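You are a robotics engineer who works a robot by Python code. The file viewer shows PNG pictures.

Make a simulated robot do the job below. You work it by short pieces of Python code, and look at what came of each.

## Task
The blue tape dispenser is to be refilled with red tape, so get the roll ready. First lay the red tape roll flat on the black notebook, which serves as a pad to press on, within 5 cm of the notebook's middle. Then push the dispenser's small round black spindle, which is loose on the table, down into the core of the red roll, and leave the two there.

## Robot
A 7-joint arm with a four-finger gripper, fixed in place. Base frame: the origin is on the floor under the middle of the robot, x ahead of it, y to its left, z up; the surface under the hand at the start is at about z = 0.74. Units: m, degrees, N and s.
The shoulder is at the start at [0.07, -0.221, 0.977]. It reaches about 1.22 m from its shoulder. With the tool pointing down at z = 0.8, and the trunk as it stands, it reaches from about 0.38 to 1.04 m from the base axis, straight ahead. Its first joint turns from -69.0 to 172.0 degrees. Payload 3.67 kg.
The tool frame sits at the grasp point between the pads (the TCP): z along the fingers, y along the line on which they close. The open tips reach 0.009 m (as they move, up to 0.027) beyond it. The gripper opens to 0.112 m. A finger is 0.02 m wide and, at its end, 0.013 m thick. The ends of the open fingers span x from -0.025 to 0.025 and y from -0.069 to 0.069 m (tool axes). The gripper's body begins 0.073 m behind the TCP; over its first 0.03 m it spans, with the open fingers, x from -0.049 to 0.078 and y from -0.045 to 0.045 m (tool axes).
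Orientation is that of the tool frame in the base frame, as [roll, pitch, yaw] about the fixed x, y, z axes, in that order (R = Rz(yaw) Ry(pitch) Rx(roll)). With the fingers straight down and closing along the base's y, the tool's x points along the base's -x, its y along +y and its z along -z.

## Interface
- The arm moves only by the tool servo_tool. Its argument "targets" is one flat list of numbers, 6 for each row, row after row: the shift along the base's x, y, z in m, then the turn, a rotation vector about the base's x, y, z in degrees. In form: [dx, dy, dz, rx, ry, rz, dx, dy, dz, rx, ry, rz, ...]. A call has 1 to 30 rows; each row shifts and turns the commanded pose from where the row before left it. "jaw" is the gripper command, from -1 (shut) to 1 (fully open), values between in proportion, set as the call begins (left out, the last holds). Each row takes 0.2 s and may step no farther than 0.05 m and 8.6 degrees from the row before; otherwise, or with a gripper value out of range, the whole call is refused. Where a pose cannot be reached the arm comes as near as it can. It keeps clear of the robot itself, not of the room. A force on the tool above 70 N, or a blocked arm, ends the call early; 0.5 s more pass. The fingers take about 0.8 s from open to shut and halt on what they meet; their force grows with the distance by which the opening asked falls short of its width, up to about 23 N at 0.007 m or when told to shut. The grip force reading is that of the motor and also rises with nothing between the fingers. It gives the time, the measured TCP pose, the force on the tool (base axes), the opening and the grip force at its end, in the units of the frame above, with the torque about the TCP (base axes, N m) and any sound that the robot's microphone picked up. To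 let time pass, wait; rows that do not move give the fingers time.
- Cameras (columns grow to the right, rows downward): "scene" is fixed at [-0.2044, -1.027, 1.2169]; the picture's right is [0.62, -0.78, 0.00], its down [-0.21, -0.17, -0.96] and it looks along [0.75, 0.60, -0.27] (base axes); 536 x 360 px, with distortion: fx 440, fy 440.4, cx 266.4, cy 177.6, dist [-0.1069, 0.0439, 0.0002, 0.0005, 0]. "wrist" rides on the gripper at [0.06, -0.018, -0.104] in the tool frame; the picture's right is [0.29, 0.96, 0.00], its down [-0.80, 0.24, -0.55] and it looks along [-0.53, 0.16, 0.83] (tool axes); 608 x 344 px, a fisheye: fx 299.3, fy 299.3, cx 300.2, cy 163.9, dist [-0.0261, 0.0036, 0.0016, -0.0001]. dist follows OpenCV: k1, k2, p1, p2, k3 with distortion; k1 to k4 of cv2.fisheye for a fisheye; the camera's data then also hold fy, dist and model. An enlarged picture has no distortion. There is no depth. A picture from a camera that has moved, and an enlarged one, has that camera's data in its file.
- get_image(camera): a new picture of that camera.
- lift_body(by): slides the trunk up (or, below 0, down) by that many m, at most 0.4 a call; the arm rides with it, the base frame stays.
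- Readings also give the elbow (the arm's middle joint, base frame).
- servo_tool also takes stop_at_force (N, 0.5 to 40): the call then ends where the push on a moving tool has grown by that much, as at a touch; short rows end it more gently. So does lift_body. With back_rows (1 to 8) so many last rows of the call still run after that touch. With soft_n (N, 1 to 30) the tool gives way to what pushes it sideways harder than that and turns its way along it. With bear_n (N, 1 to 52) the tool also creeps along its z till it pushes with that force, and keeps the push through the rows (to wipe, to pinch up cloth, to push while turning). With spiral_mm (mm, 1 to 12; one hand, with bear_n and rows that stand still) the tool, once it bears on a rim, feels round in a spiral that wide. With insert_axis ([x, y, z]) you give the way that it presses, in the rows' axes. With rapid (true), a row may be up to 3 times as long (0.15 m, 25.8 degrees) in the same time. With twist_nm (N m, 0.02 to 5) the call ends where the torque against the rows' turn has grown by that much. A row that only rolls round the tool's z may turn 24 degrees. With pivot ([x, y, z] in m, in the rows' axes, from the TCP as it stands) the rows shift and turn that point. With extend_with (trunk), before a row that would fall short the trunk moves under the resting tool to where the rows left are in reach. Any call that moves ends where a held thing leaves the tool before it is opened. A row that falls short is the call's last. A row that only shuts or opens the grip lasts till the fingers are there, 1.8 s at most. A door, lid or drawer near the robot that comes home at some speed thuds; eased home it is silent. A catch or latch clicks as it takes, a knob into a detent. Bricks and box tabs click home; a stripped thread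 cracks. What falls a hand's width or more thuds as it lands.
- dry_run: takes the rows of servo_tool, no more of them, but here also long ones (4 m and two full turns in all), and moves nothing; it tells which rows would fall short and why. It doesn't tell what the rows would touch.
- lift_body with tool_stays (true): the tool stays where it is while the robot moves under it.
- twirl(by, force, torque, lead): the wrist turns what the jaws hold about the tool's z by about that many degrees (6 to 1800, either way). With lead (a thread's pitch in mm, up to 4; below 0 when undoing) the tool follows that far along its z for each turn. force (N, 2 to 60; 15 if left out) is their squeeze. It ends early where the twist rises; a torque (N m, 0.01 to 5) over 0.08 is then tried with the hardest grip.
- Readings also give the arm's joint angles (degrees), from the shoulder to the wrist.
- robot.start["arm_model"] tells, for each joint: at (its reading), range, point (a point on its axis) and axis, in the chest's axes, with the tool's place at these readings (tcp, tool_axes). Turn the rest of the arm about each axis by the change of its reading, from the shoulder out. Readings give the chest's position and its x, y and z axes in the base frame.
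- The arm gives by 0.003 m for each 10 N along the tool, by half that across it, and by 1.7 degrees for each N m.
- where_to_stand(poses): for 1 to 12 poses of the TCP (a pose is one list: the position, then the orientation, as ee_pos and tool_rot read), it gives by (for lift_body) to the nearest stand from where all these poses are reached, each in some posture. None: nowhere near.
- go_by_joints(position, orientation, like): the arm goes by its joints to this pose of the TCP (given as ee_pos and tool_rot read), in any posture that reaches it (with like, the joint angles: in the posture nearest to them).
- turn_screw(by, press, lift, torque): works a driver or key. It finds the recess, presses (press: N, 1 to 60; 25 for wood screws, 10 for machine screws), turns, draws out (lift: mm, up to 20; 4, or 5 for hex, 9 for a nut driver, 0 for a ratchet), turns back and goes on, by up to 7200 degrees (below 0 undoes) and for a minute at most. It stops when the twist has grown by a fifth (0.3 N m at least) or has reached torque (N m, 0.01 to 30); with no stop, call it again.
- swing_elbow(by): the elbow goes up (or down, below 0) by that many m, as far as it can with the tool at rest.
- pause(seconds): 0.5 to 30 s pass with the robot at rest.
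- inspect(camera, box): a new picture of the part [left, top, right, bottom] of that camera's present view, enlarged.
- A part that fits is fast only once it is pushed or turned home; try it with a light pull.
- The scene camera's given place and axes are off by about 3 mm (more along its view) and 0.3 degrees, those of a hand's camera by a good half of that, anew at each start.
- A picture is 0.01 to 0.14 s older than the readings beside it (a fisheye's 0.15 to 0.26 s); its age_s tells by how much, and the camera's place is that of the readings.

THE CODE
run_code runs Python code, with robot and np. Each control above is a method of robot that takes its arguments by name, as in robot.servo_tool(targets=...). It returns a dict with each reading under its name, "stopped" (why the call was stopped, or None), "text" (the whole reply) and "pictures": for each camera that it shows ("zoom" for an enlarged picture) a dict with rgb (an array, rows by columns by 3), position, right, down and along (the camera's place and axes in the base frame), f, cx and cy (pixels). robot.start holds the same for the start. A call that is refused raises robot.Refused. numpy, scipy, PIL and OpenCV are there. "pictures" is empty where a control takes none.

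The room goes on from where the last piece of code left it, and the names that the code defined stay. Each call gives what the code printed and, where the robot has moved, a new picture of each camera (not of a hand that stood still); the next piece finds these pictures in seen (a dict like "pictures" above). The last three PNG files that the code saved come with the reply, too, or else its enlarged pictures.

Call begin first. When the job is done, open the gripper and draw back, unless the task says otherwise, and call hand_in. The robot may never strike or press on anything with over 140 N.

Request:
begin()

```text
The code runs in /workdir/runs/start0.
clock: 0.0
ee_pos: [0.7078, -0.0794, 0.9732]
tool_rot: [-179.9, 0.0, -180.0]
wrist_force: [-0.1, -0.5, -0.8]
ft_torque: [-0.03, 0.01, 0.01]
grip_width: 0.112
grip_force: 0.0
joint angles: [156.7, -2.2, 14.1, 101.7, -4.3, -55.2, 16.3]
elbow: [0.3059, -0.1919, 1.4398]
trunk travel left (down, up): [-0.425, 0.415]
chest position: [0.0008, 0.001, 0.9767]
chest axes: [[1.0, 0.0, -0.0002], [0.0, 1.0, 0.0002], [0.0002, -0.0002, 1.0]]
at 0 s; pictures: scene, wrist
```

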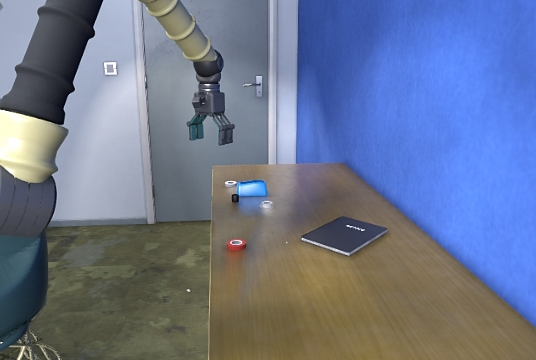

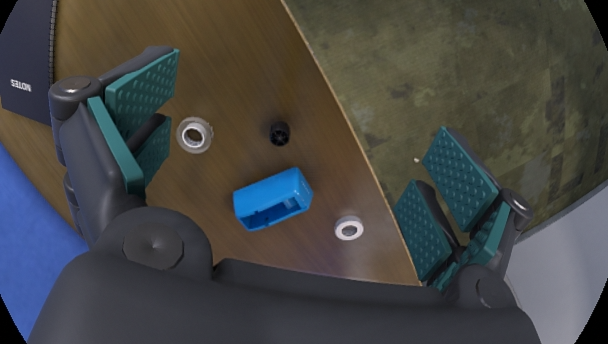

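```python
print(robot.start.keys())
for k,v in robot.start['pictures'].items():
    print(k,{a:b for a,b in v.items() if a!='rgb'})
print(robot.start['arm_model'])
from PIL import Image
r=robot.inspect(camera='scene',box=[205,165,295,225]); print(r['text'])
r=robot.inspect(camera='scene',box=[205,205,400,275]); print(r['text'])
r=robot.inspect(camera='wrist',box=[240,105,320,165]); print(r['text'])
print({a:b for a,b in r['pictures']['zoom'].items() if a!='rgb'})
```

```text
dict_keys(['stopped', 'text', 'clock', 'ee_pos', 'tool_rot', 'wrist_force', 'ft_torque', 'grip_width', 'grip_force', 'joint angles', 'elbow', 'trunk travel left (down, up)', 'chest position', 'chest axes', 'pictures', 'arm_model'])
scene {'position': array([-0.2044, -1.027 ,  1.2169]), 'right': array([ 0.6223, -0.7828,  0.    ]), 'down': array([-0.2098, -0.1668, -0.9634]), 'along': array([ 0.7542,  0.5995, -0.268 ]), 'f': 440.0, 'cx': 266.4, 'cy': 177.6, 'fy': 440.4, 'dist': array([-0.1069,  0.0439,  0.0002,  0.0005,  0.    ]), 'model': 'radial', 'age_s': 0.107}
wrist {'position': array([ 0.6468, -0.0955,  1.0788]), 'right': array([-2.888e-01,  9.574e-01,  4.000e-04]), 'down': array([0.7967, 0.2401, 0.5546]), 'along': array([ 0.5308,  0.1606, -0.8321]), 'f': 299.3, 'cx': 300.2, 'cy': 163.9, 'fy': 299.3, 'dist': array([-0.0261,  0.0036,  0.0016, -0.0001]), 'model': 'fisheye', 'age_s': 0.2}
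{'at': [156.72, -2.25, 14.1, 101.74, -4.26, -55.19, 16.27], 'range': [[-66.0, 170.0], [-23.0, 147.0], [-147.0, 147.0], [2.0, 144.0], [-164.0, 164.0], [-115.0, 115.0], [-172.0, 172.0]], 'point': [[0.0698, -0.136, 0.0001], [0.0698, -0.2213, 0.0001], [0.1314, -0.2151, 0.1433], [0.3076, -0.1919, 0.4631], [0.4494, -0.1533, 0.4054], [0.7067, -0.0781, 0.2191], [0.7067, -0.0781, 0.1641]], 'axis': [[0.0, -1.0, 0.0002], [0.9186, -0.0001, -0.3951], [0.3948, 0.0394, 0.9179], [-0.2388, 0.9691, 0.0611], [0.7883, 0.2302, -0.5706], [0.2803, -0.9599, -0.0001], [0.0001, 0.0002, -1.0]], 'slides': [False, False, False, False, False, False, False], 'tcp': [0.7067, -0.0781, -0.0024], 'tool_axes': [[-1.0, -0.0001, -0.0001], [-0.0001, 1.0, 0.0002], [0.0001, 0.0002, -1.0]]}
5.94 times; it has an f, cx and cy of its own
2.72 times; it has an f, cx and cy of its own
7.42 times; it has an f, cx and cy of its own
{'position': array([ 0.6468, -0.0955,  1.0788]), 'right': array([-2.888e-01,  9.574e-01,  4.000e-04]), 'down': array([0.7967, 0.2401, 0.5546]), 'along': array([ 0.5308,  0.1606, -0.8321]), 'f': 2220.0, 'cx': 459.0, 'cy': 524.5, 'age_s': 0.2}
at 0 s; pictures: 002_zoom.png, 003_zoom.png, 004_zoom.png
```

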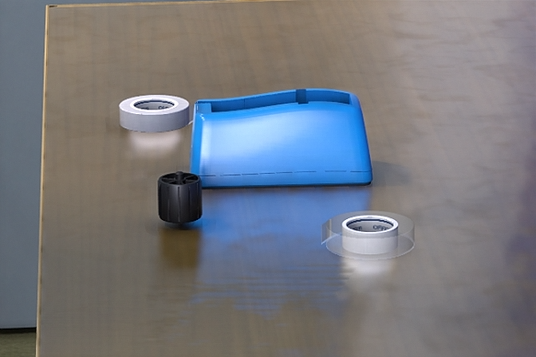

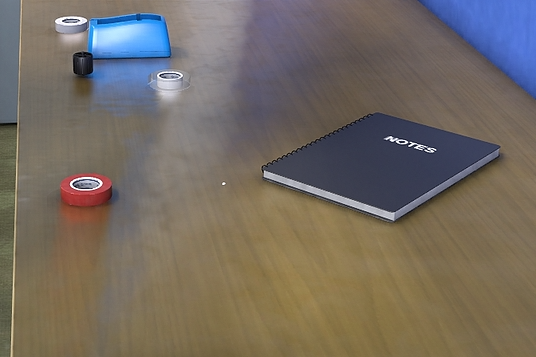

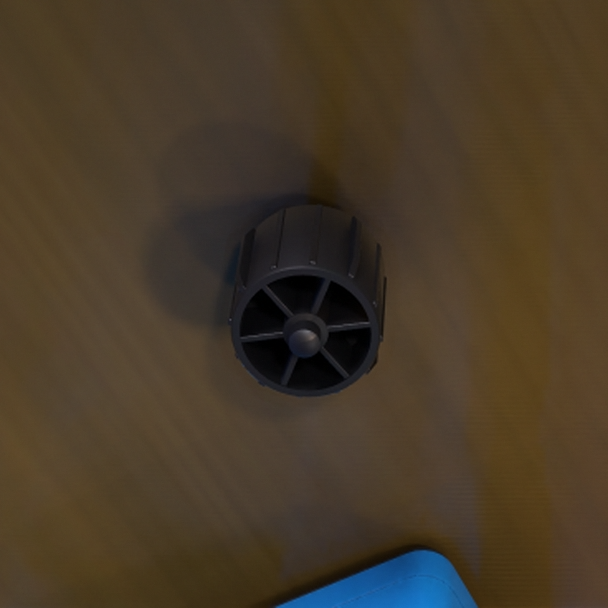

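```python
import cv2, numpy as np
from scipy.spatial.transform import Rotation as Rot
np.set_printoptions(precision=4,suppress=True)
def ray(p,u,v):
    K=np.array([[p['f'],0,p['cx']],[0,p.get('fy',p['f']),p['cy']],[0,0,1.]])
    pt=np.array([[[u,v]]],float)
    m=p.get('model')
    if m=='fisheye': x,y=cv2.fisheye.undistortPoints(pt,K,np.array(p['dist'],float))[0,0]
    elif m=='radial': x,y=cv2.undistortPoints(pt,K,np.array(p['dist'],float))[0,0]
    else: x,y=(u-p['cx'])/p['f'],(v-p['cy'])/p.get('fy',p['f'])
    d=x*np.array(p['right'])+y*np.array(p['down'])+np.array(p['along'])
    return np.array(p['position']),d/np.linalg.norm(d)
def onz(p,u,v,z):
    o,d=ray(p,u,v); return o+d*(z-o[2])/d[2]
def proj(p,X):
    X=np.atleast_2d(np.array(X,float))-p['position']
    C=np.stack([X@p['right'],X@p['down'],X@p['along']],1)
    K=np.array([[p['f'],0,p['cx']],[0,p.get('fy',p['f']),p['cy']],[0,0,1.]])
    m=p.get('model')
    if m=='fisheye': return cv2.fisheye.projectPoints(C[None],np.zeros(3),np.zeros(3),K,np.array(p['dist'],float))[0][0]
    d=np.array(p['dist'],float) if m=='radial' else np.zeros(5)
    return cv2.projectPoints(C,np.zeros(3),np.zeros(3),K,d)[0][:,0]
def tri(rays):
    A=np.zeros((3,3));b=np.zeros(3)
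    for o,d in rays:
        M=np.eye(3)-np.outer(d,d);A+=M;b+=M@o
    X=np.linalg.solve(A,b)
    return X,[np.linalg.norm(np.cross(X-o,d)) for o,d in rays]
S0=robot.start['pictures']['scene'];W0=robot.start['pictures']['wrist']
zw=r['pictures']['zoom']
zs=robot.inspect(camera='scene',box=[222,186,250,210])['pictures']['zoom']
zr=robot.inspect(camera='scene',box=[220,232,254,258])['pictures']['zoom']
zn=robot.inspect(camera='scene',box=[295,205,395,265])['pictures']['zoom']
print(zs['rgb'].shape,zr['rgb'].shape,zn['rgb'].shape)
print('spindle',onz(W0,279,135,0.77),onz(S0,235,195,0.77))
print('red',onz(S0,236.5,242.5,0.755))
for u,v in [(301,236),(349,251),(388,228),(342,216)]: print(onz(S0,u,v,0.75))
```

```text
(357, 536, 3) (357, 536, 3) (357, 536, 3)
spindle [ 0.812  -0.0714  0.77  ] [ 0.8197 -0.0797  0.77  ]
red [ 0.5619 -0.3199  0.755 ]
[ 0.7097 -0.4191  0.75  ]
[ 0.7048 -0.5666  0.75  ]
[ 0.9079 -0.5814  0.75  ]
[ 0.913  -0.4307  0.75  ]
at 0 s; pictures: 005_zoom.png, 006_zoom.png, 007_zoom.png
```

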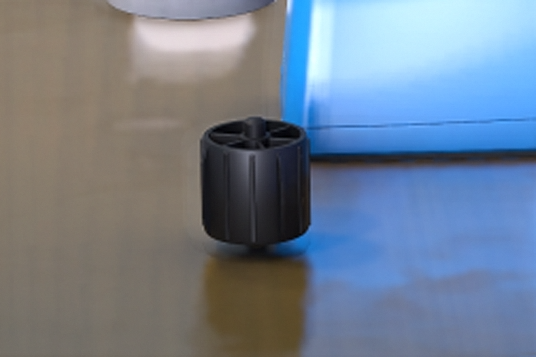

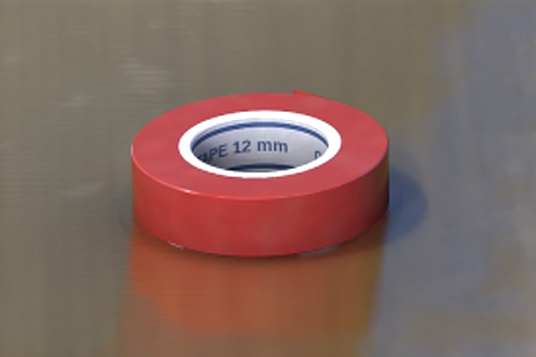

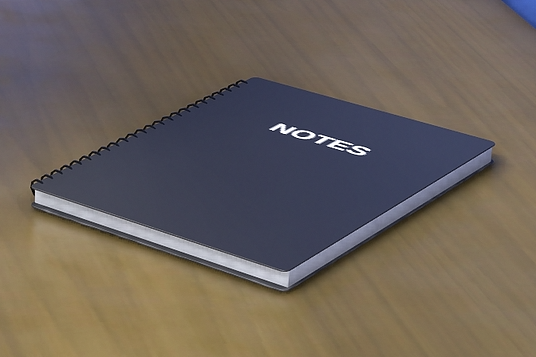

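```python
last=dict(robot.start)
def Rof(r): return Rot.from_euler('xyz',r['tool_rot'],degrees=True)
def Rdown(yaw): return Rot.from_euler('z',yaw,degrees=True)*Rot.from_euler('xyz',[180,0,180],degrees=True)
def show(r):
    print('t',r['clock'],'pos',np.array(r['ee_pos']),'rot',r['tool_rot'],'F',r['wrist_force'],'T',r['ft_torque'],'w',r['grip_width'],'gf',r['grip_force'],'stop',r['stopped'])
def sv(**k):
    global last
    last=robot.servo_tool(**k); show(last); return last
def rows_to(pos,R=None,step=0.03,astep=6):
    d=np.array(pos,float)-np.array(last['ee_pos'])
    rv=np.zeros(3) if R is None else (R*Rof(last).inv()).as_rotvec(degrees=True)
    n=int(max(1,np.ceil(np.linalg.norm(d)/step),np.ceil(np.linalg.norm(rv)/astep)))
    return [float(x) for x in np.r_[d/n,rv/n]]*n
def go(pos,R=None,step=0.03,astep=6,**k):
    return sv(targets=rows_to(pos,R,step,astep),**k)
def zoom(cam,box):
    return robot.inspect(camera=cam,box=[float(b) for b in box])['pictures']['zoom']
def zoom_at(cam,X,hw):
    p=robot.get_image(camera=cam)['pictures'][cam]
    u,v=proj(p,X)[0]
    hh=hw if cam=='wrist' else hw*2/3
    return zoom(cam,[u-hw,v-hh,u+hw,v+hh])
print(onz(zn,32,188,0.752),onz(zn,289,272,0.752),onz(zn,496,143,0.752),onz(zn,250,77,0.752))
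print('red',onz(zr,260,143,0.752),onz(zr,131,145,0.752),onz(zr,390,143,0.752))
print(tri([ray(zs,254,119),ray(zw,305,343)]))
print(robot.dry_run(targets=rows_to([0.56,-0.32,0.90],Rdown(30)))['text'])
go([0.56,-0.32,0.90],Rdown(30))
print(last['text'])
```

```text
[ 0.699  -0.4264  0.752 ] [ 0.6921 -0.574   0.752 ] [ 0.9005 -0.5843  0.752 ] [ 0.9072 -0.4343  0.752 ]
red [ 0.567  -0.3147  0.752 ] [ 0.5511 -0.2962  0.752 ] [ 0.5823 -0.334   0.752 ]
(array([ 0.8221, -0.0719,  0.7696]), [np.float64(0.004605671624097946), np.float64(0.004605671624098123)])
every row is in reach
t 2.5 pos [ 0.5595 -0.3197  0.9005] rot [179.7, 0.1, -149.9] F [1.0, -0.5, 0.7] T [0.0, -0.01, 0.02] w 0.112 gf 0.0 stop None
clock: 2.5
ee_pos: [0.5595, -0.3197, 0.9005]
tool_rot: [179.7, 0.1, -149.9]
wrist_force: [1.0, -0.5, 0.7]
ft_torque: [0.0, -0.01, 0.02]
grip_width: 0.112
grip_force: 0.0
joint angles: [167.4, 19.9, -1.1, 126.0, -27.8, -43.6, -14.8]
elbow: [0.2139, -0.4008, 1.447]
joints allow a turn about the tool's z of: [150.0, -190.0]
trunk travel left (down, up): [-0.425, 0.415]
chest position: [0.0007, 0.0008, 0.977]
chest axes: [[1.0, 0.0002, -0.0001], [-0.0002, 1.0, 0.0004], [0.0001, -0.0004, 1.0]]
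at 2 s; pictures: scene, wrist
```

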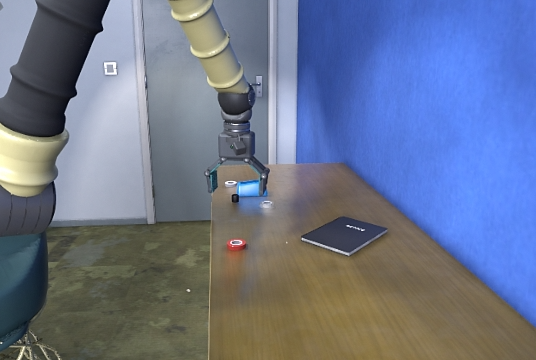

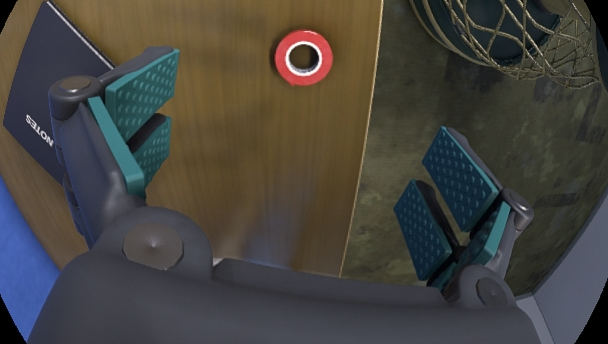

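```python
W1=seen['wrist']
z1=zoom('wrist',[264,18,344,98])
from PIL import Image, ImageDraw
ims=[];fz={}
for j in [1,0,-0.5,-1]:
    sv(targets=[0]*6*5,jaw=j)
    p=zoom('scene',[197,150,281,206]);fz[j]=(p,dict(last))
    im=Image.fromarray(p['rgb']);d=ImageDraw.Draw(im)
    for dz in [0,0.01,0.02,0.03]:
        u,v=proj(p,np.array(last['ee_pos'])-[0,0,dz])[0]; d.line([u-8,v,u+8,v],fill='red')
    ims.append(np.array(im))
Image.fromarray(np.vstack([np.hstack(ims[:2]),np.hstack(ims[2:])])).save('f.png')
Image.fromarray(z1['rgb']).save('z1.png')
```

```text
t 3.6 pos [ 0.5595 -0.3196  0.9002] rot [180.0, 0.0, -150.1] F [-0.3, -0.5, 0.5] T [-0.02, 0.03, 0.0] w 0.112 gf 0.1 stop None
t 5.2 pos [ 0.5597 -0.3195  0.9005] rot [180.0, 0.0, -150.1] F [-0.5, 0.0, -0.3] T [0.03, -0.02, 0.04] w 0.0562 gf 0.0 stop None
t 6.7 pos [ 0.5608 -0.3183  0.9006] rot [180.0, 0.0, -150.1] F [0.2, -0.4, -0.3] T [-0.02, 0.01, 0.0] w 0.0279 gf 0.0 stop None
t 8.1 pos [ 0.5609 -0.3186  0.9004] rot [179.9, 0.0, -150.1] F [-0.4, -0.4, 0.7] T [0.0, 0.02, -0.01] w 0.0002 gf 18.9 stop None
at 8 s; pictures: scene, wrist, f.png, z1.png
```

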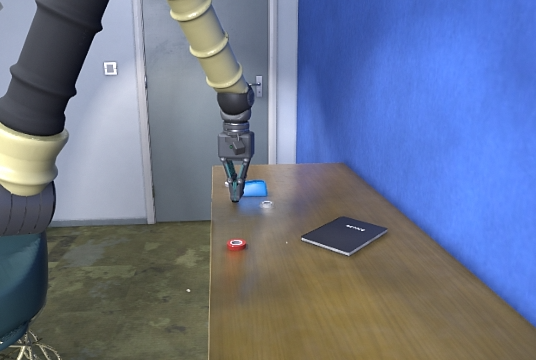

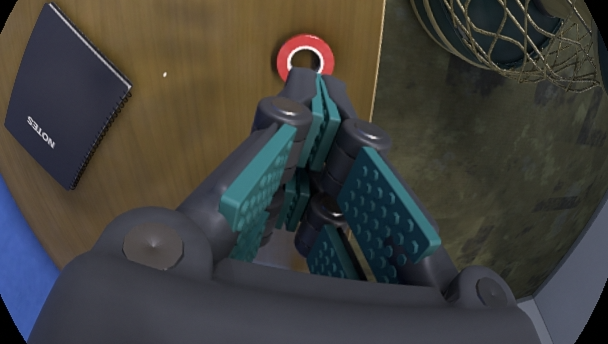

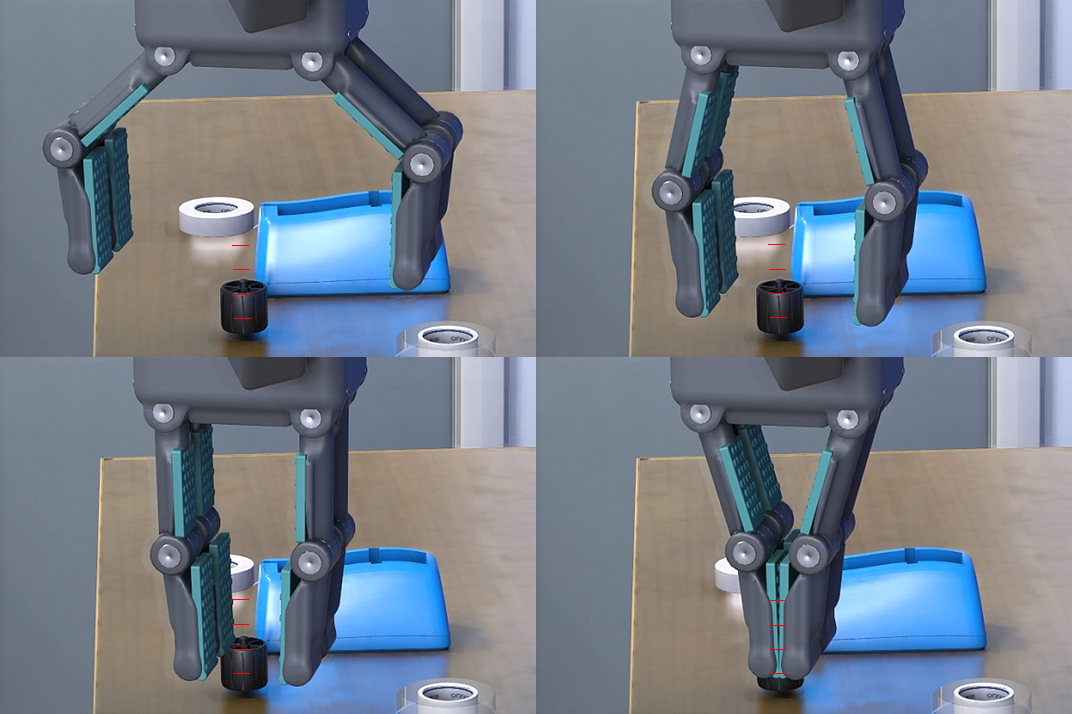

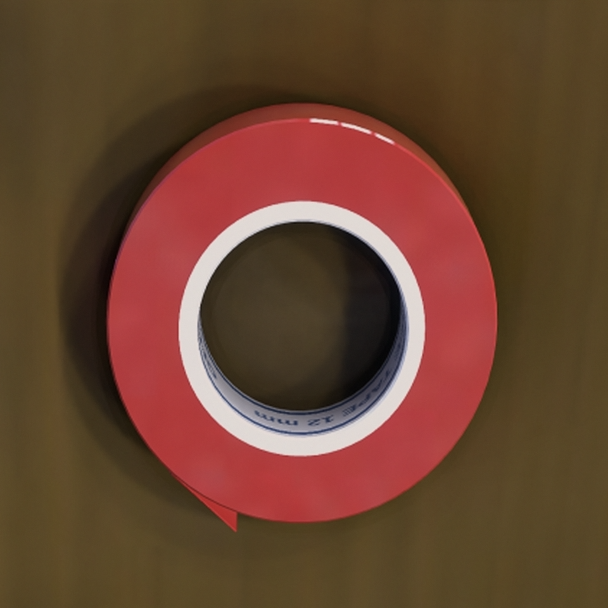

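```python
def ring_pts(p):
    im=p['rgb'].astype(float)
    g=im[...,1]; 
    m=((g>150)&(im.min(2)>140)).astype(np.uint8)
    cs,h=cv2.findContours(m,cv2.RETR_EXTERNAL,cv2.CHAIN_APPROX_NONE)
    c=max(cs,key=cv2.contourArea)[:,0].astype(float)
    return c
def circ(P):
    A=np.c_[2*P[:,:2],np.ones(len(P))];b=(P[:,:2]**2).sum(1)
    s=np.linalg.lstsq(A,b,rcond=None)[0];R=np.sqrt(s[2]+s[0]**2+s[1]**2)
    return s[:2],R,np.std(np.linalg.norm(P[:,:2]-s[:2],axis=1))
def fitring(p,z):
    c=ring_pts(p);P=np.array([onz(p,u,v,z) for u,v in c]);return circ(P)
for z in [0.75,0.752,0.754]: print(z,fitring(z1,z))
go([0.567,-0.315,0.82],Rdown(30),jaw=0.5)
sv(targets=[0]*12)
z2=zoom_at('wrist',[0.567,-0.315,0.752],60)
for z in [0.75,0.752,0.754]: print(z,fitring(z2,z))
```

```text
0.75 (array([ 0.5576, -0.3163]), np.float64(0.015572145742937695), np.float64(3.513773915196703e-05))
0.752 (array([ 0.5573, -0.3167]), np.float64(0.01544962689365891), np.float64(3.486128172354952e-05))
0.754 (array([ 0.557 , -0.3171]), np.float64(0.015327108044398791), np.float64(3.4584824295130165e-05))
t 9.1 pos [ 0.5646 -0.316   0.8212] rot [179.7, -0.2, -150.1] F [-0.7, 0.3, 0.0] T [0.03, -0.03, 0.0] w 0.084 gf 0.1 stop None
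t 9.5 pos [ 0.5649 -0.316   0.8213] rot [179.8, -0.2, -150.0] F [0.2, -0.7, 0.6] T [-0.01, 0.02, -0.01] w 0.084 gf 0.0 stop None
0.75 (array([ 0.5578, -0.3134]), np.float64(0.01583553908013835), np.float64(3.8338663266964685e-05))
0.752 (array([ 0.5574, -0.3139]), np.float64(0.01565548747037979), np.float64(3.7902748960347995e-05))
0.754 (array([ 0.557 , -0.3145]), np.float64(0.015475435860606191), np.float64(3.746683465372965e-05))
at 10 s; pictures: scene, wrist, 024_zoom.png
```

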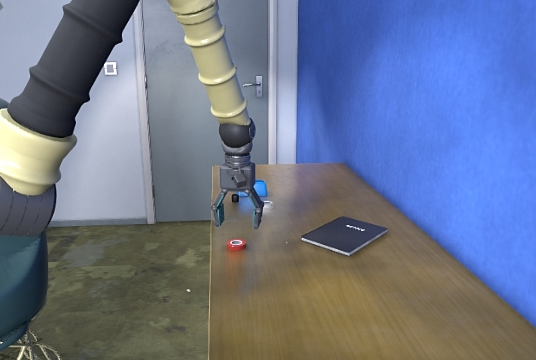

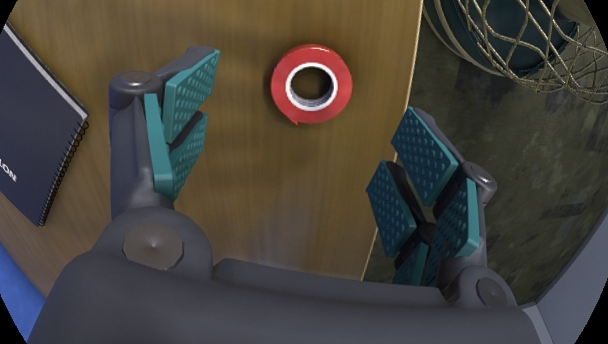

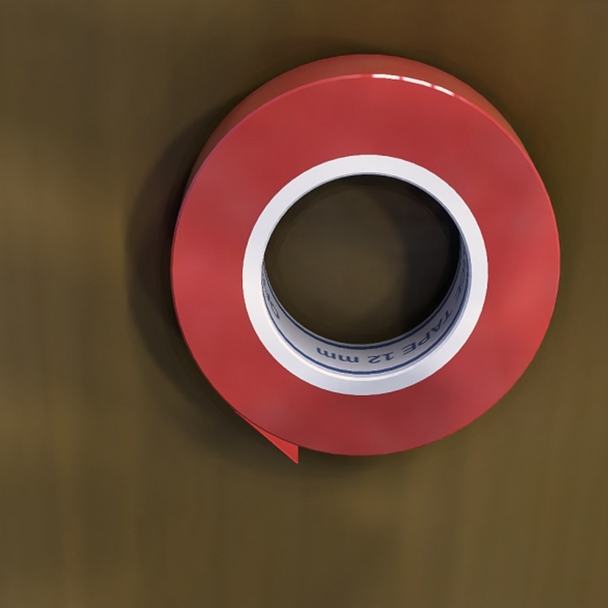

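```python
go([0.556,-0.316,0.80],Rdown(30),jaw=0.2)
sv(targets=[0]*18)
z3=zoom_at('wrist',[0.556,-0.316,0.759],70)
for z in [0.755,0.757,0.759]: print(z,fitring(z3,z),fitring(z2,z),fitring(z1,z))
print(z3['position'],z2['position'],z1['position'])
zz=zoom('scene',[197,205,281,261])
```

```text
t 10.4 pos [ 0.5575 -0.3172  0.799 ] rot [-179.7, 0.2, -150.1] F [0.5, -0.8, -0.4] T [-0.01, 0.0, 0.0] w 0.0673 gf 0.0 stop None
t 11.1 pos [ 0.5575 -0.3172  0.7992] rot [-179.7, 0.2, -150.1] F [0.9, -0.5, -0.8] T [-0.04, 0.01, 0.01] w 0.0673 gf 0.0 stop None
0.755 (array([ 0.558 , -0.3153]), np.float64(0.01530773594597867), np.float64(3.9975488590811516e-05)) (array([ 0.5568, -0.3148]), np.float64(0.015385410055703553), np.float64(3.724887750042169e-05)) (array([ 0.5568, -0.3173]), np.float64(0.015265848619761326), np.float64(3.444659558092085e-05))
0.757 (array([ 0.5574, -0.316 ]), np.float64(0.015101432227028368), np.float64(3.943673537530306e-05)) (array([ 0.5564, -0.3153]), np.float64(0.015205358445941414), np.float64(3.6812963193804554e-05)) (array([ 0.5565, -0.3177]), np.float64(0.015143329770491449), np.float64(3.417013815250218e-05))
0.759 (array([ 0.5568, -0.3166]), np.float64(0.01489512850808657), np.float64(3.88979821597929e-05)) (array([ 0.556 , -0.3159]), np.float64(0.015025306836153078), np.float64(3.637704888718843e-05)) (array([ 0.5562, -0.318 ]), np.float64(0.015020810921205194), np.float64(3.3893680724083644e-05))
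[ 0.5138 -0.363   0.9034] [ 0.5224 -0.3625  0.9259] [ 0.518  -0.3645  1.0042]
at 11 s; pictures: scene, wrist, 029_zoom.png, 030_zoom.png
```

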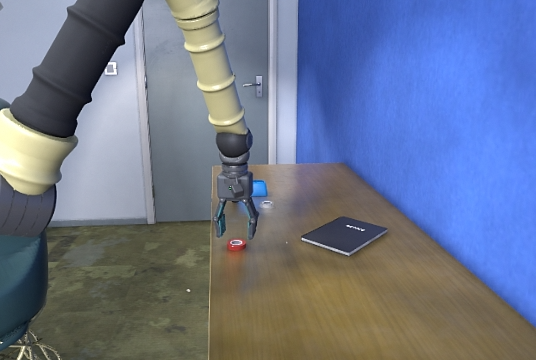

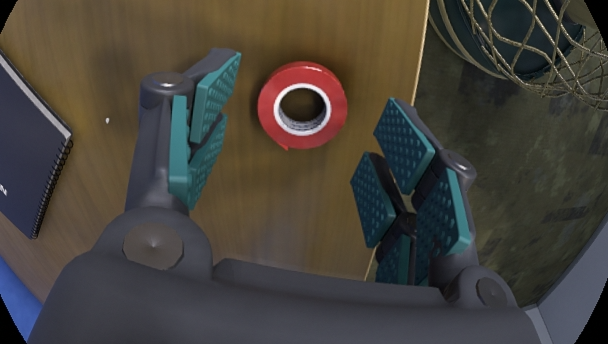

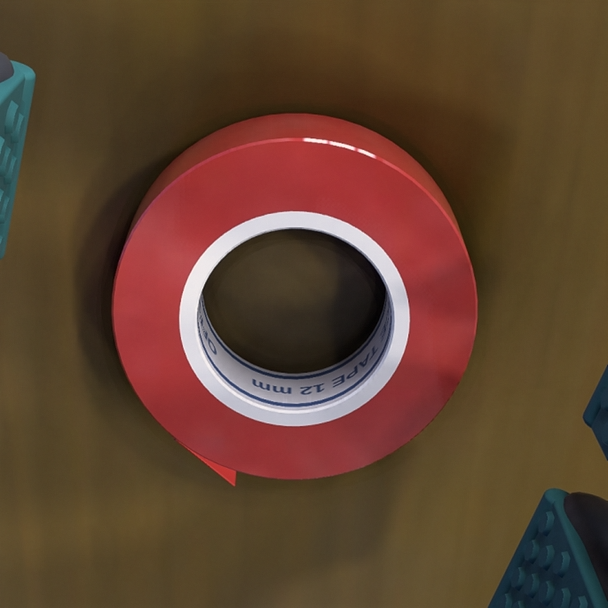

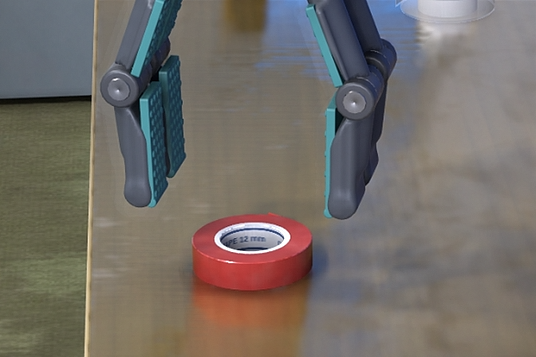

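```python
go([0.5572,-0.3162,0.778],Rdown(30),step=0.01)
sv(targets=[0,0,-0.002,0,0,0]*9,stop_at_force=3)
print(last['text'])
zz=zoom('scene',[197,205,281,261])
z4=zoom_at('wrist',[0.556,-0.316,0.756],100)
print(fitring(z4,0.756))
```

```text
t 12.1 pos [ 0.5554 -0.3145  0.7778] rot [-179.7, 0.2, -150.1] F [0.0, 0.2, -0.6] T [0.0, -0.01, -0.03] w 0.0673 gf 0.1 stop None
t 14.4 pos [ 0.556  -0.3152  0.7657] rot [-179.8, 0.2, -150.1] F [0.5, 0.6, 1.0] T [0.05, 0.07, 0.01] w 0.0673 gf 0.1 stop stopped in row 9: the force on the tool changed by as much as was asked; the commanded pose now lies on the row's line, as far along as the tool got
clock: 14.4
ee_pos: [0.556, -0.3152, 0.7657]
tool_rot: [-179.8, 0.2, -150.1]
wrist_force: [0.5, 0.6, 1.0]
ft_torque: [0.05, 0.07, 0.01]
grip_width: 0.0673
grip_force: 0.1
joint angles: [153.3, 16.3, -3.5, 129.6, -31.6, -25.1, -11.6]
elbow: [0.3249, -0.3709, 1.4064]
joints allow a turn about the tool's z of: [180.0, -190.0]
trunk travel left (down, up): [-0.425, 0.415]
chest position: [0.0007, 0.0008, 0.977]
chest axes: [[1.0, 0.0, -0.0001], [0.0, 1.0, 0.0004], [0.0001, -0.0004, 1.0]]
stopped in row 9: the force on the tool changed by as much as was asked; the commanded pose now lies on the row's line, as far along as the tool got
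(array([ 0.5575, -0.3145]), np.float64(0.015187367468090823), np.float64(5.031283642780498e-05))
at 14 s; pictures: scene, wrist, 034_zoom.png, 036_zoom.png
```

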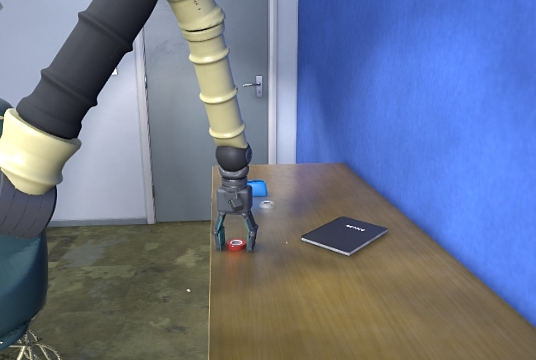

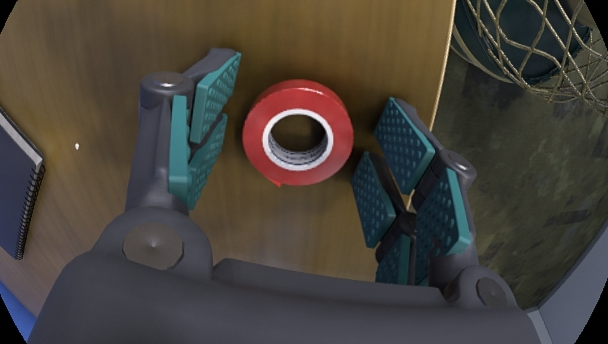

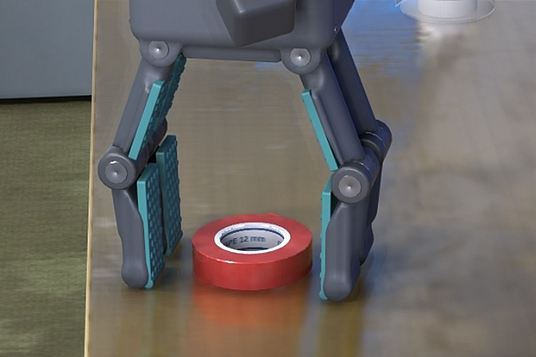

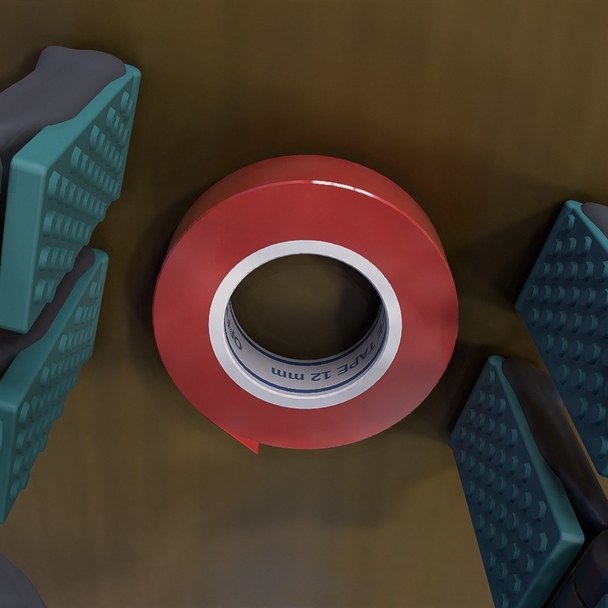

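```python
pts=[(140,68),(122,200),(107,252),(93,353),(568,201),(517,305),(491,356),(451,443)]
def totool(X,r=None):
    r=r or last
    return Rof(r).inv().apply(np.array(X)-np.array(r['ee_pos']))
for z in [0.7425,0.744]:
    P=np.array([totool(onz(z4,u,v,z)) for u,v in pts]);print(P*1000,P.mean(0)*1000)
print(totool([0.5575,-0.3145,0.756])*1000)
sv(targets=[0.0005,0.0003,0.0045,0,0,0]+[0]*6)
sv(targets=[0]*18,jaw=-0.05)
z5=zoom_at('wrist',[0.556,-0.316,0.756],100)
c=fitring(z5,0.756);print(c,totool([*c[0],0.756])*1000)
zz=zoom('scene',[197,205,281,261])
```

```text
[[ 26.3073 -33.9121  23.2268]
 [  5.3638 -33.0839  23.297 ]
 [ -4.4042 -33.9828  23.3343]
 [-24.9091 -33.3163  23.4035]
 [ 26.2119  35.7561  22.984 ]
 [  6.5361  35.934   23.052 ]
 [ -4.3714  35.8606  23.0904]
 [-24.9566  36.5311  23.1599]] [ 0.7222  1.2233 23.1935]
[[ 26.7045 -33.7183  21.7247]
 [  6.0105 -32.9     21.7941]
 [ -3.6411 -33.7882  21.8309]
 [-23.9017 -33.1297  21.8993]
 [ 26.6103  35.1198  21.4848]
 [  7.1688  35.2956  21.552 ]
 [ -3.6086  35.2231  21.5899]
 [-23.9486  35.8856  21.6586]] [ 1.4243  0.9985 21.6918]
[-1.6154 -0.107   9.7061]
t 14.8 pos [ 0.5558 -0.3132  0.7682] rot [-179.8, 0.2, -150.1] F [0.5, -0.1, -0.3] T [-0.02, -0.01, 0.05] w 0.0673 gf 0.0 stop None
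t 15.8 pos [ 0.5562 -0.3133  0.7683] rot [179.8, 0.2, -149.7] F [0.7, -0.5, 0.0] T [0.01, 0.01, -0.06] w 0.053 gf 0.0 stop None
(array([ 0.5575, -0.3153]), np.float64(0.015133263110609389), np.float64(5.148352212716254e-05)) [-0.1079 -2.4357 12.292 ]
at 16 s; pictures: scene, wrist, 041_zoom.png, 042_zoom.png
```

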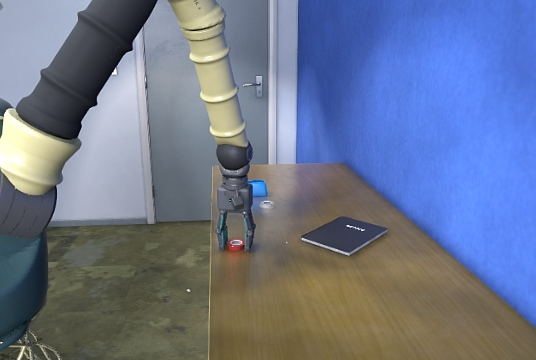

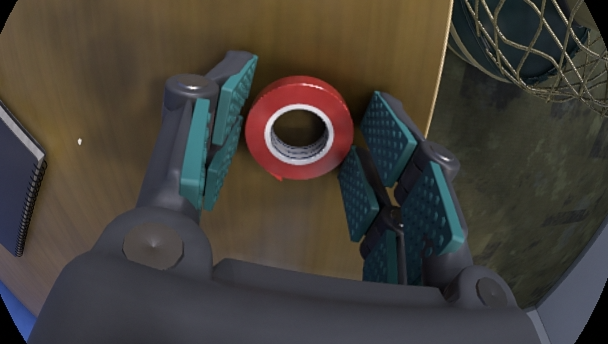

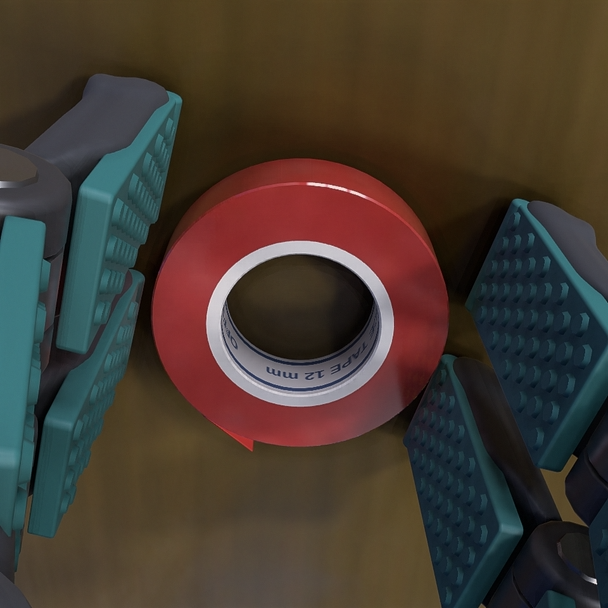

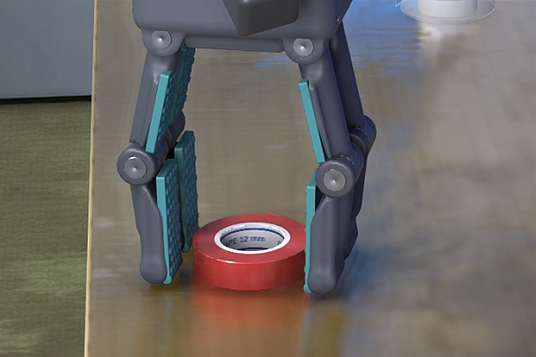

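```python
sv(targets=[0.0014,-0.002,0.0015,0,0,0]+[0]*12)
z5=zoom_at('wrist',[0.556,-0.316,0.756],100)
c=fitring(z5,0.756);print(c,totool([*c[0],0.756])*1000)
sv(targets=[0]*18,jaw=-0.28)
z5=zoom_at('wrist',[0.556,-0.316,0.756],100)
c=fitring(z5,0.756);print(c,totool([*c[0],0.756])*1000)
zz=zoom('scene',[197,205,281,261])
```

```text
t 16.5 pos [ 0.5583 -0.3157  0.7705] rot [179.8, 0.2, -149.7] F [0.1, 0.4, -0.1] T [0.0, -0.01, 0.02] w 0.053 gf 0.0 stop None
(array([ 0.5574, -0.3142]), np.float64(0.015180993585321007), np.float64(0.0002511997983597464)) [ 0.1218  1.686  14.5056]
t 17.9 pos [ 0.5579 -0.3158  0.7703] rot [179.8, 0.2, -149.7] F [-0.7, 1.2, 0.3] T [0.03, -0.03, -0.01] w 0.0478 gf 22.1 stop None
(array([ 0.5578, -0.3166]), np.float64(0.014097355047526319), np.float64(0.001031233652992253)) [ 0.5493 -0.6495 14.296 ]
at 18 s; pictures: scene, wrist, 046_zoom.png, 049_zoom.png, 050_zoom.png
```

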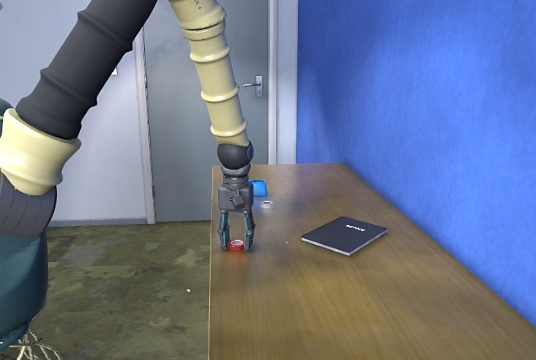

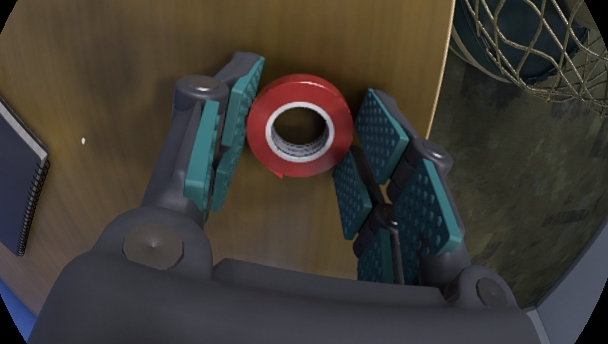

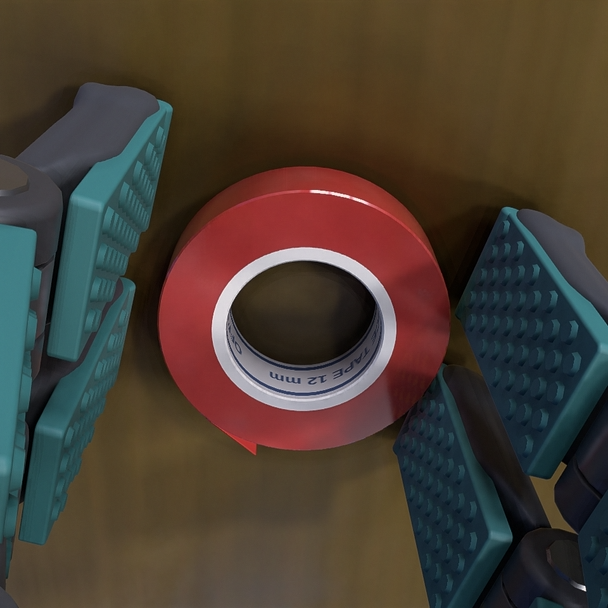

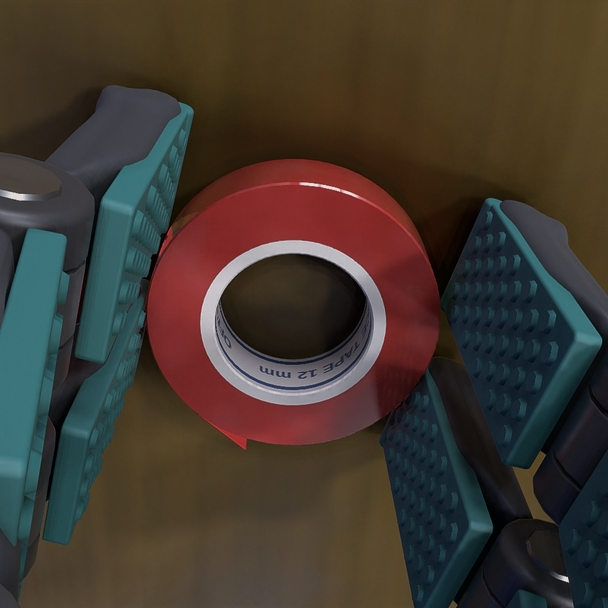

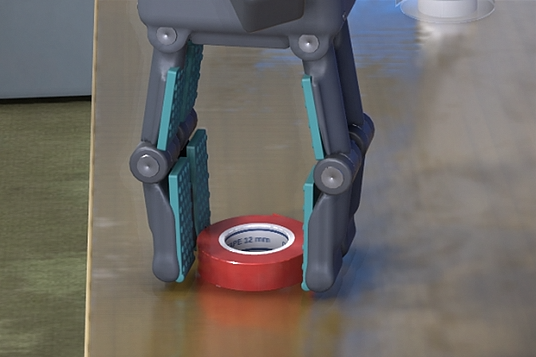

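```python
def ring_pts(p):
    im=p['rgb'].astype(float)
    m=((im.min(2)>75)&(im[...,2]>0.85*im[...,0])&(im[...,0]>0.8*im[...,2])).astype(np.uint8)
    m=cv2.morphologyEx(m,cv2.MORPH_OPEN,np.ones((3,3),np.uint8))
    cs,h=cv2.findContours(m,cv2.RETR_EXTERNAL,cv2.CHAIN_APPROX_NONE)
    c=max(cs,key=cv2.contourArea)[:,0].astype(float)
    return c
c=fitring(z5,0.756);print(c,totool([*c[0],0.756])*1000)
sv(targets=[0,0,0.005,0,0,0]*2+[0,0,0.015,0,0,0]*5)
go([0.79,-0.50,0.88],Rdown(30),step=0.025)
sv(targets=[0]*12)
```

```text
(array([ 0.5579, -0.3162]), np.float64(0.015266036788478831), np.float64(4.8377485695209455e-05)) [ 0.1953 -0.38   14.2982]
t 19.8 pos [ 0.5587 -0.3165  0.8551] rot [179.7, 0.2, -149.7] F [0.5, -0.7, 1.1] T [0.01, 0.02, 0.02] w 0.0478 gf 22.7 stop None
t 22.7 pos [ 0.7887 -0.5001  0.8801] rot [-179.6, -0.3, -150.2] F [-0.3, 1.2, -1.3] T [-0.02, -0.01, 0.0] w 0.0478 gf 22.4 stop None
t 23.5 pos [ 0.789  -0.5006  0.8796] rot [-179.6, -0.3, -150.2] F [-0.1, -0.3, 0.1] T [0.0, 0.02, 0.0] w 0.0478 gf 21.8 stop None
at 23 s; pictures: scene, wrist
```

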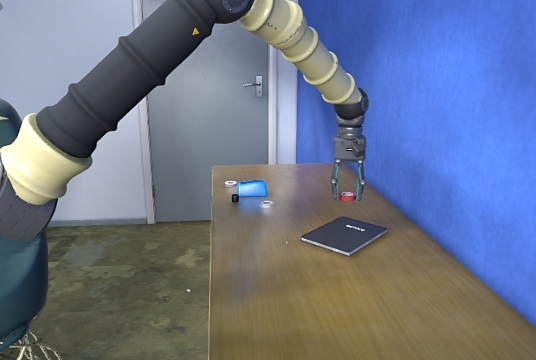

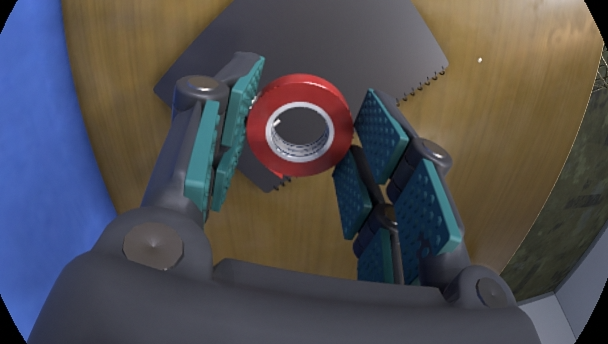

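```python
W=seen['wrist']
for z in [0.752,0.756]:
    P=np.array([onz(W,u,v,z) for u,v in [(449,66),(153,89),(267,193)]]);print(z,P,(P[0]+P[1])/2)
    P=np.array([onz(zn,u,v,z) for u,v in [(32,188),(289,272),(496,143),(250,77)]]);print(P,P.mean(0))
```

```text
0.752 [[ 0.6907 -0.4227  0.752 ]
 [ 0.8919 -0.5835  0.752 ]
 [ 0.8996 -0.4346  0.752 ]] [ 0.7913 -0.5031  0.752 ]
[[ 0.699  -0.4264  0.752 ]
 [ 0.6921 -0.574   0.752 ]
 [ 0.9005 -0.5843  0.752 ]
 [ 0.9072 -0.4343  0.752 ]] [ 0.7997 -0.5048  0.752 ]
0.756 [[ 0.6916 -0.4249  0.756 ]
 [ 0.8894 -0.5829  0.756 ]
 [ 0.897  -0.4365  0.756 ]] [ 0.7905 -0.5039  0.756 ]
[[ 0.6913 -0.4316  0.756 ]
 [ 0.6844 -0.5779  0.756 ]
 [ 0.891  -0.5881  0.756 ]
 [ 0.8977 -0.4394  0.756 ]] [ 0.7911 -0.5093  0.756 ]
at 23 s; pictures: none, as the robot has not moved
```

```python
go([0.790,-0.503,0.797],Rdown(30),step=0.015)
sv(targets=[0]*12)
sv(targets=[0,0,-0.0015,0,0,0]*15,stop_at_force=3)
r=robot.pause(seconds=0.6);show(r)
zz=zoom('scene',[303,198,387,254])
```

```text
t 25.1 pos [ 0.7911 -0.5014  0.7983] rot [-179.9, 0.2, -150.2] F [0.0, 0.5, -0.3] T [0.0, -0.03, 0.04] w 0.0478 gf 22.3 stop None
t 25.6 pos [ 0.7913 -0.5015  0.7981] rot [-179.9, 0.2, -150.2] F [0.8, -1.1, 0.8] T [0.02, -0.05, 0.01] w 0.0478 gf 22.2 stop None
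t 28.5 pos [ 0.7909 -0.5026  0.7831] rot [-179.9, 0.2, -150.2] F [-0.4, -0.4, 1.7] T [0.05, -0.02, -0.02] w 0.0478 gf 22.9 stop stopped in row 12: the force on the tool changed by as much as was asked; the commanded pose now lies on the row's line, as far along as the tool got
t 29.1 pos [ 0.7909 -0.5026  0.7831] rot [180.0, 0.2, -150.3] F [0.3, 0.5, 1.4] T [0.06, 0.01, -0.02] w 0.0478 gf 22.3 stop None
at 29 s; pictures: scene, wrist, 060_zoom.png
```

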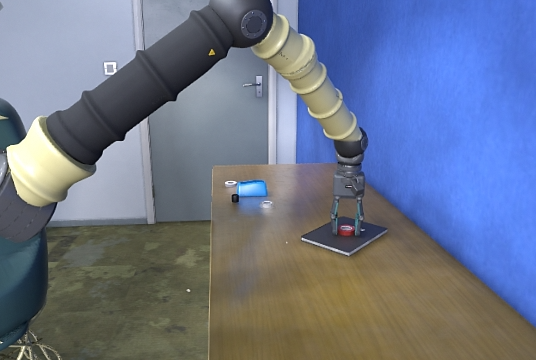

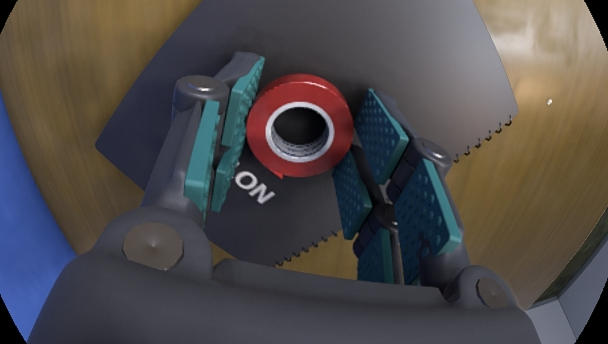

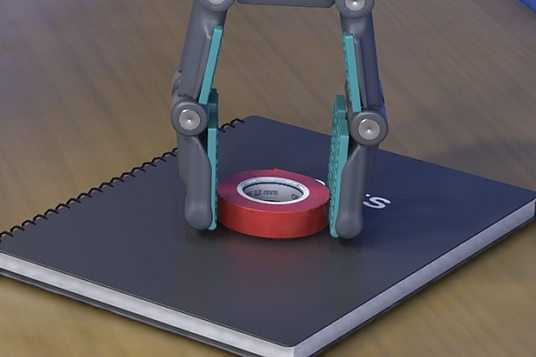

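```python
place=dict(last)
sv(targets=[0]*18,jaw=0.15)
ZR=0.7688
z6=zoom_at('wrist',[0.791,-0.5026,ZR],70)
c=fitring(z6,ZR);print(c,totool([*c[0],ZR])*1000)
sv(targets=[0,0,0.01,0,0,0]*3+[0]*12)
z7=zoom_at('wrist',[0.791,-0.5026,ZR],60)
c=fitring(z7,ZR);print(c,totool([*c[0],ZR])*1000)
sv(targets=[0,0,0.02,0,0,0]*4+[0]*12)
z8=zoom_at('wrist',[0.791,-0.5026,ZR],40)
c=fitring(z8,ZR);print(c,totool([*c[0],ZR])*1000)
```

```text
t 30.7 pos [ 0.7906 -0.503   0.7829] rot [179.9, 0.2, -149.9] F [-0.1, -0.5, 0.4] T [-0.01, 0.01, 0.01] w 0.0645 gf 0.0 stop None
(array([ 0.7893, -0.5025]), np.float64(0.01538594633978733), np.float64(3.3091781715093974e-05)) [ 0.9065  1.0606 14.0988]
t 31.8 pos [ 0.7915 -0.504   0.8136] rot [179.9, 0.2, -149.9] F [-0.5, -0.9, -1.1] T [-0.02, 0.04, 0.02] w 0.0645 gf 0.0 stop None
(array([ 0.7912, -0.5051]), np.float64(0.015196071975006418), np.float64(3.17655046987333e-05)) [ 0.939  -0.8745 44.7955]
t 33.1 pos [ 0.7911 -0.5028  0.8943] rot [179.9, 0.2, -149.9] F [-0.1, -0.5, -0.7] T [0.01, 0.0, 0.01] w 0.0645 gf 0.1 stop None
(array([ 0.7908, -0.5049]), np.float64(0.015143267220275577), np.float64(3.026218192212811e-05)) [  1.7201  -1.8882 125.4917]
at 33 s; pictures: scene, wrist, 064_zoom.png, 067_zoom.png, 070_zoom.png
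```

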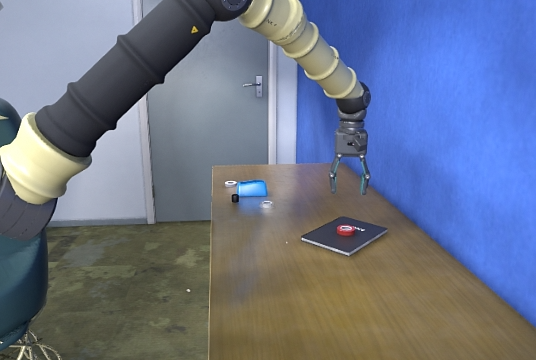

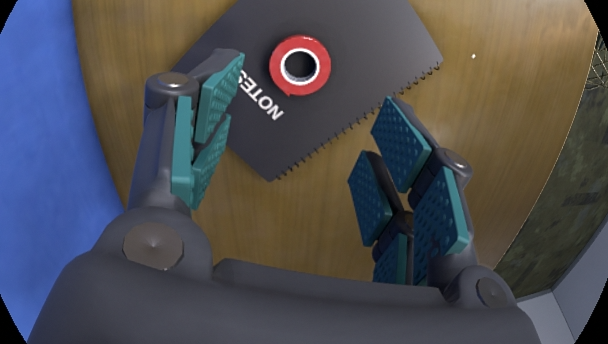

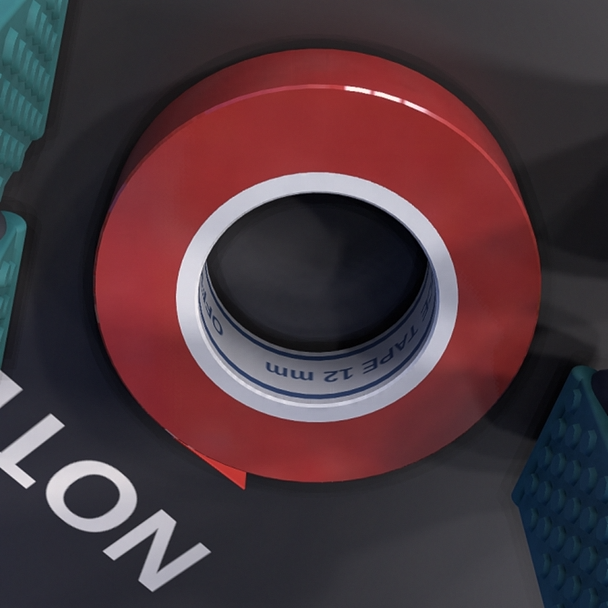

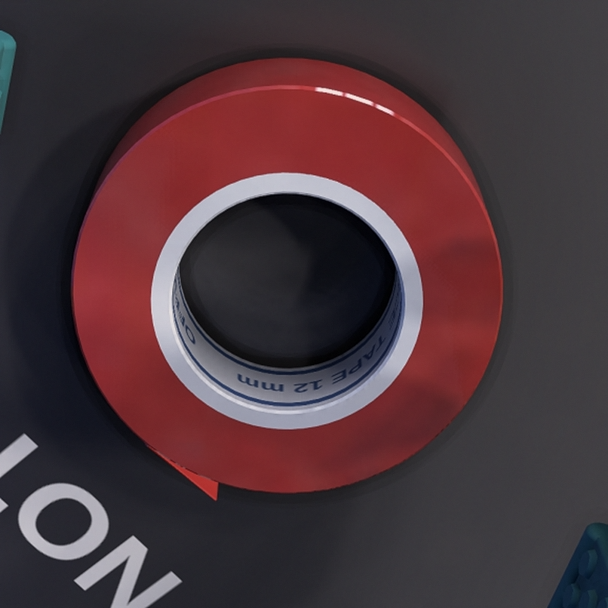

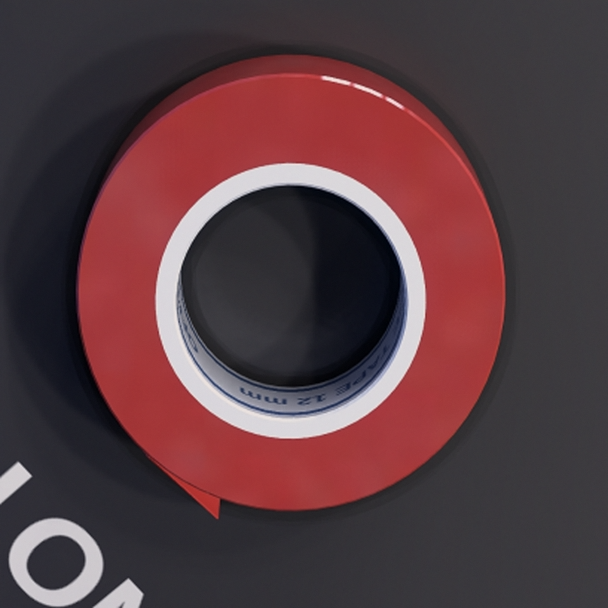

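```python
go([0.812,-0.071,0.89],Rdown(30),step=0.035)
sv(targets=[0]*12)
W2=seen2=robot.get_image(camera='wrist')['pictures']['wrist']
s1=zoom_at('wrist',[0.815,-0.071,0.76],28)
```

```text
t 36.1 pos [ 0.8099 -0.0734  0.8886] rot [-179.9, 0.0, -149.9] F [-0.7, -0.3, -0.4] T [0.03, -0.02, -0.02] w 0.0645 gf 0.1 stop None
t 36.5 pos [ 0.8098 -0.0735  0.8887] rot [180.0, 0.1, -149.9] F [0.8, 0.0, 0.2] T [-0.01, 0.03, 0.02] w 0.0645 gf 0.1 stop None
at 37 s; pictures: scene, wrist, 076_zoom.png
```

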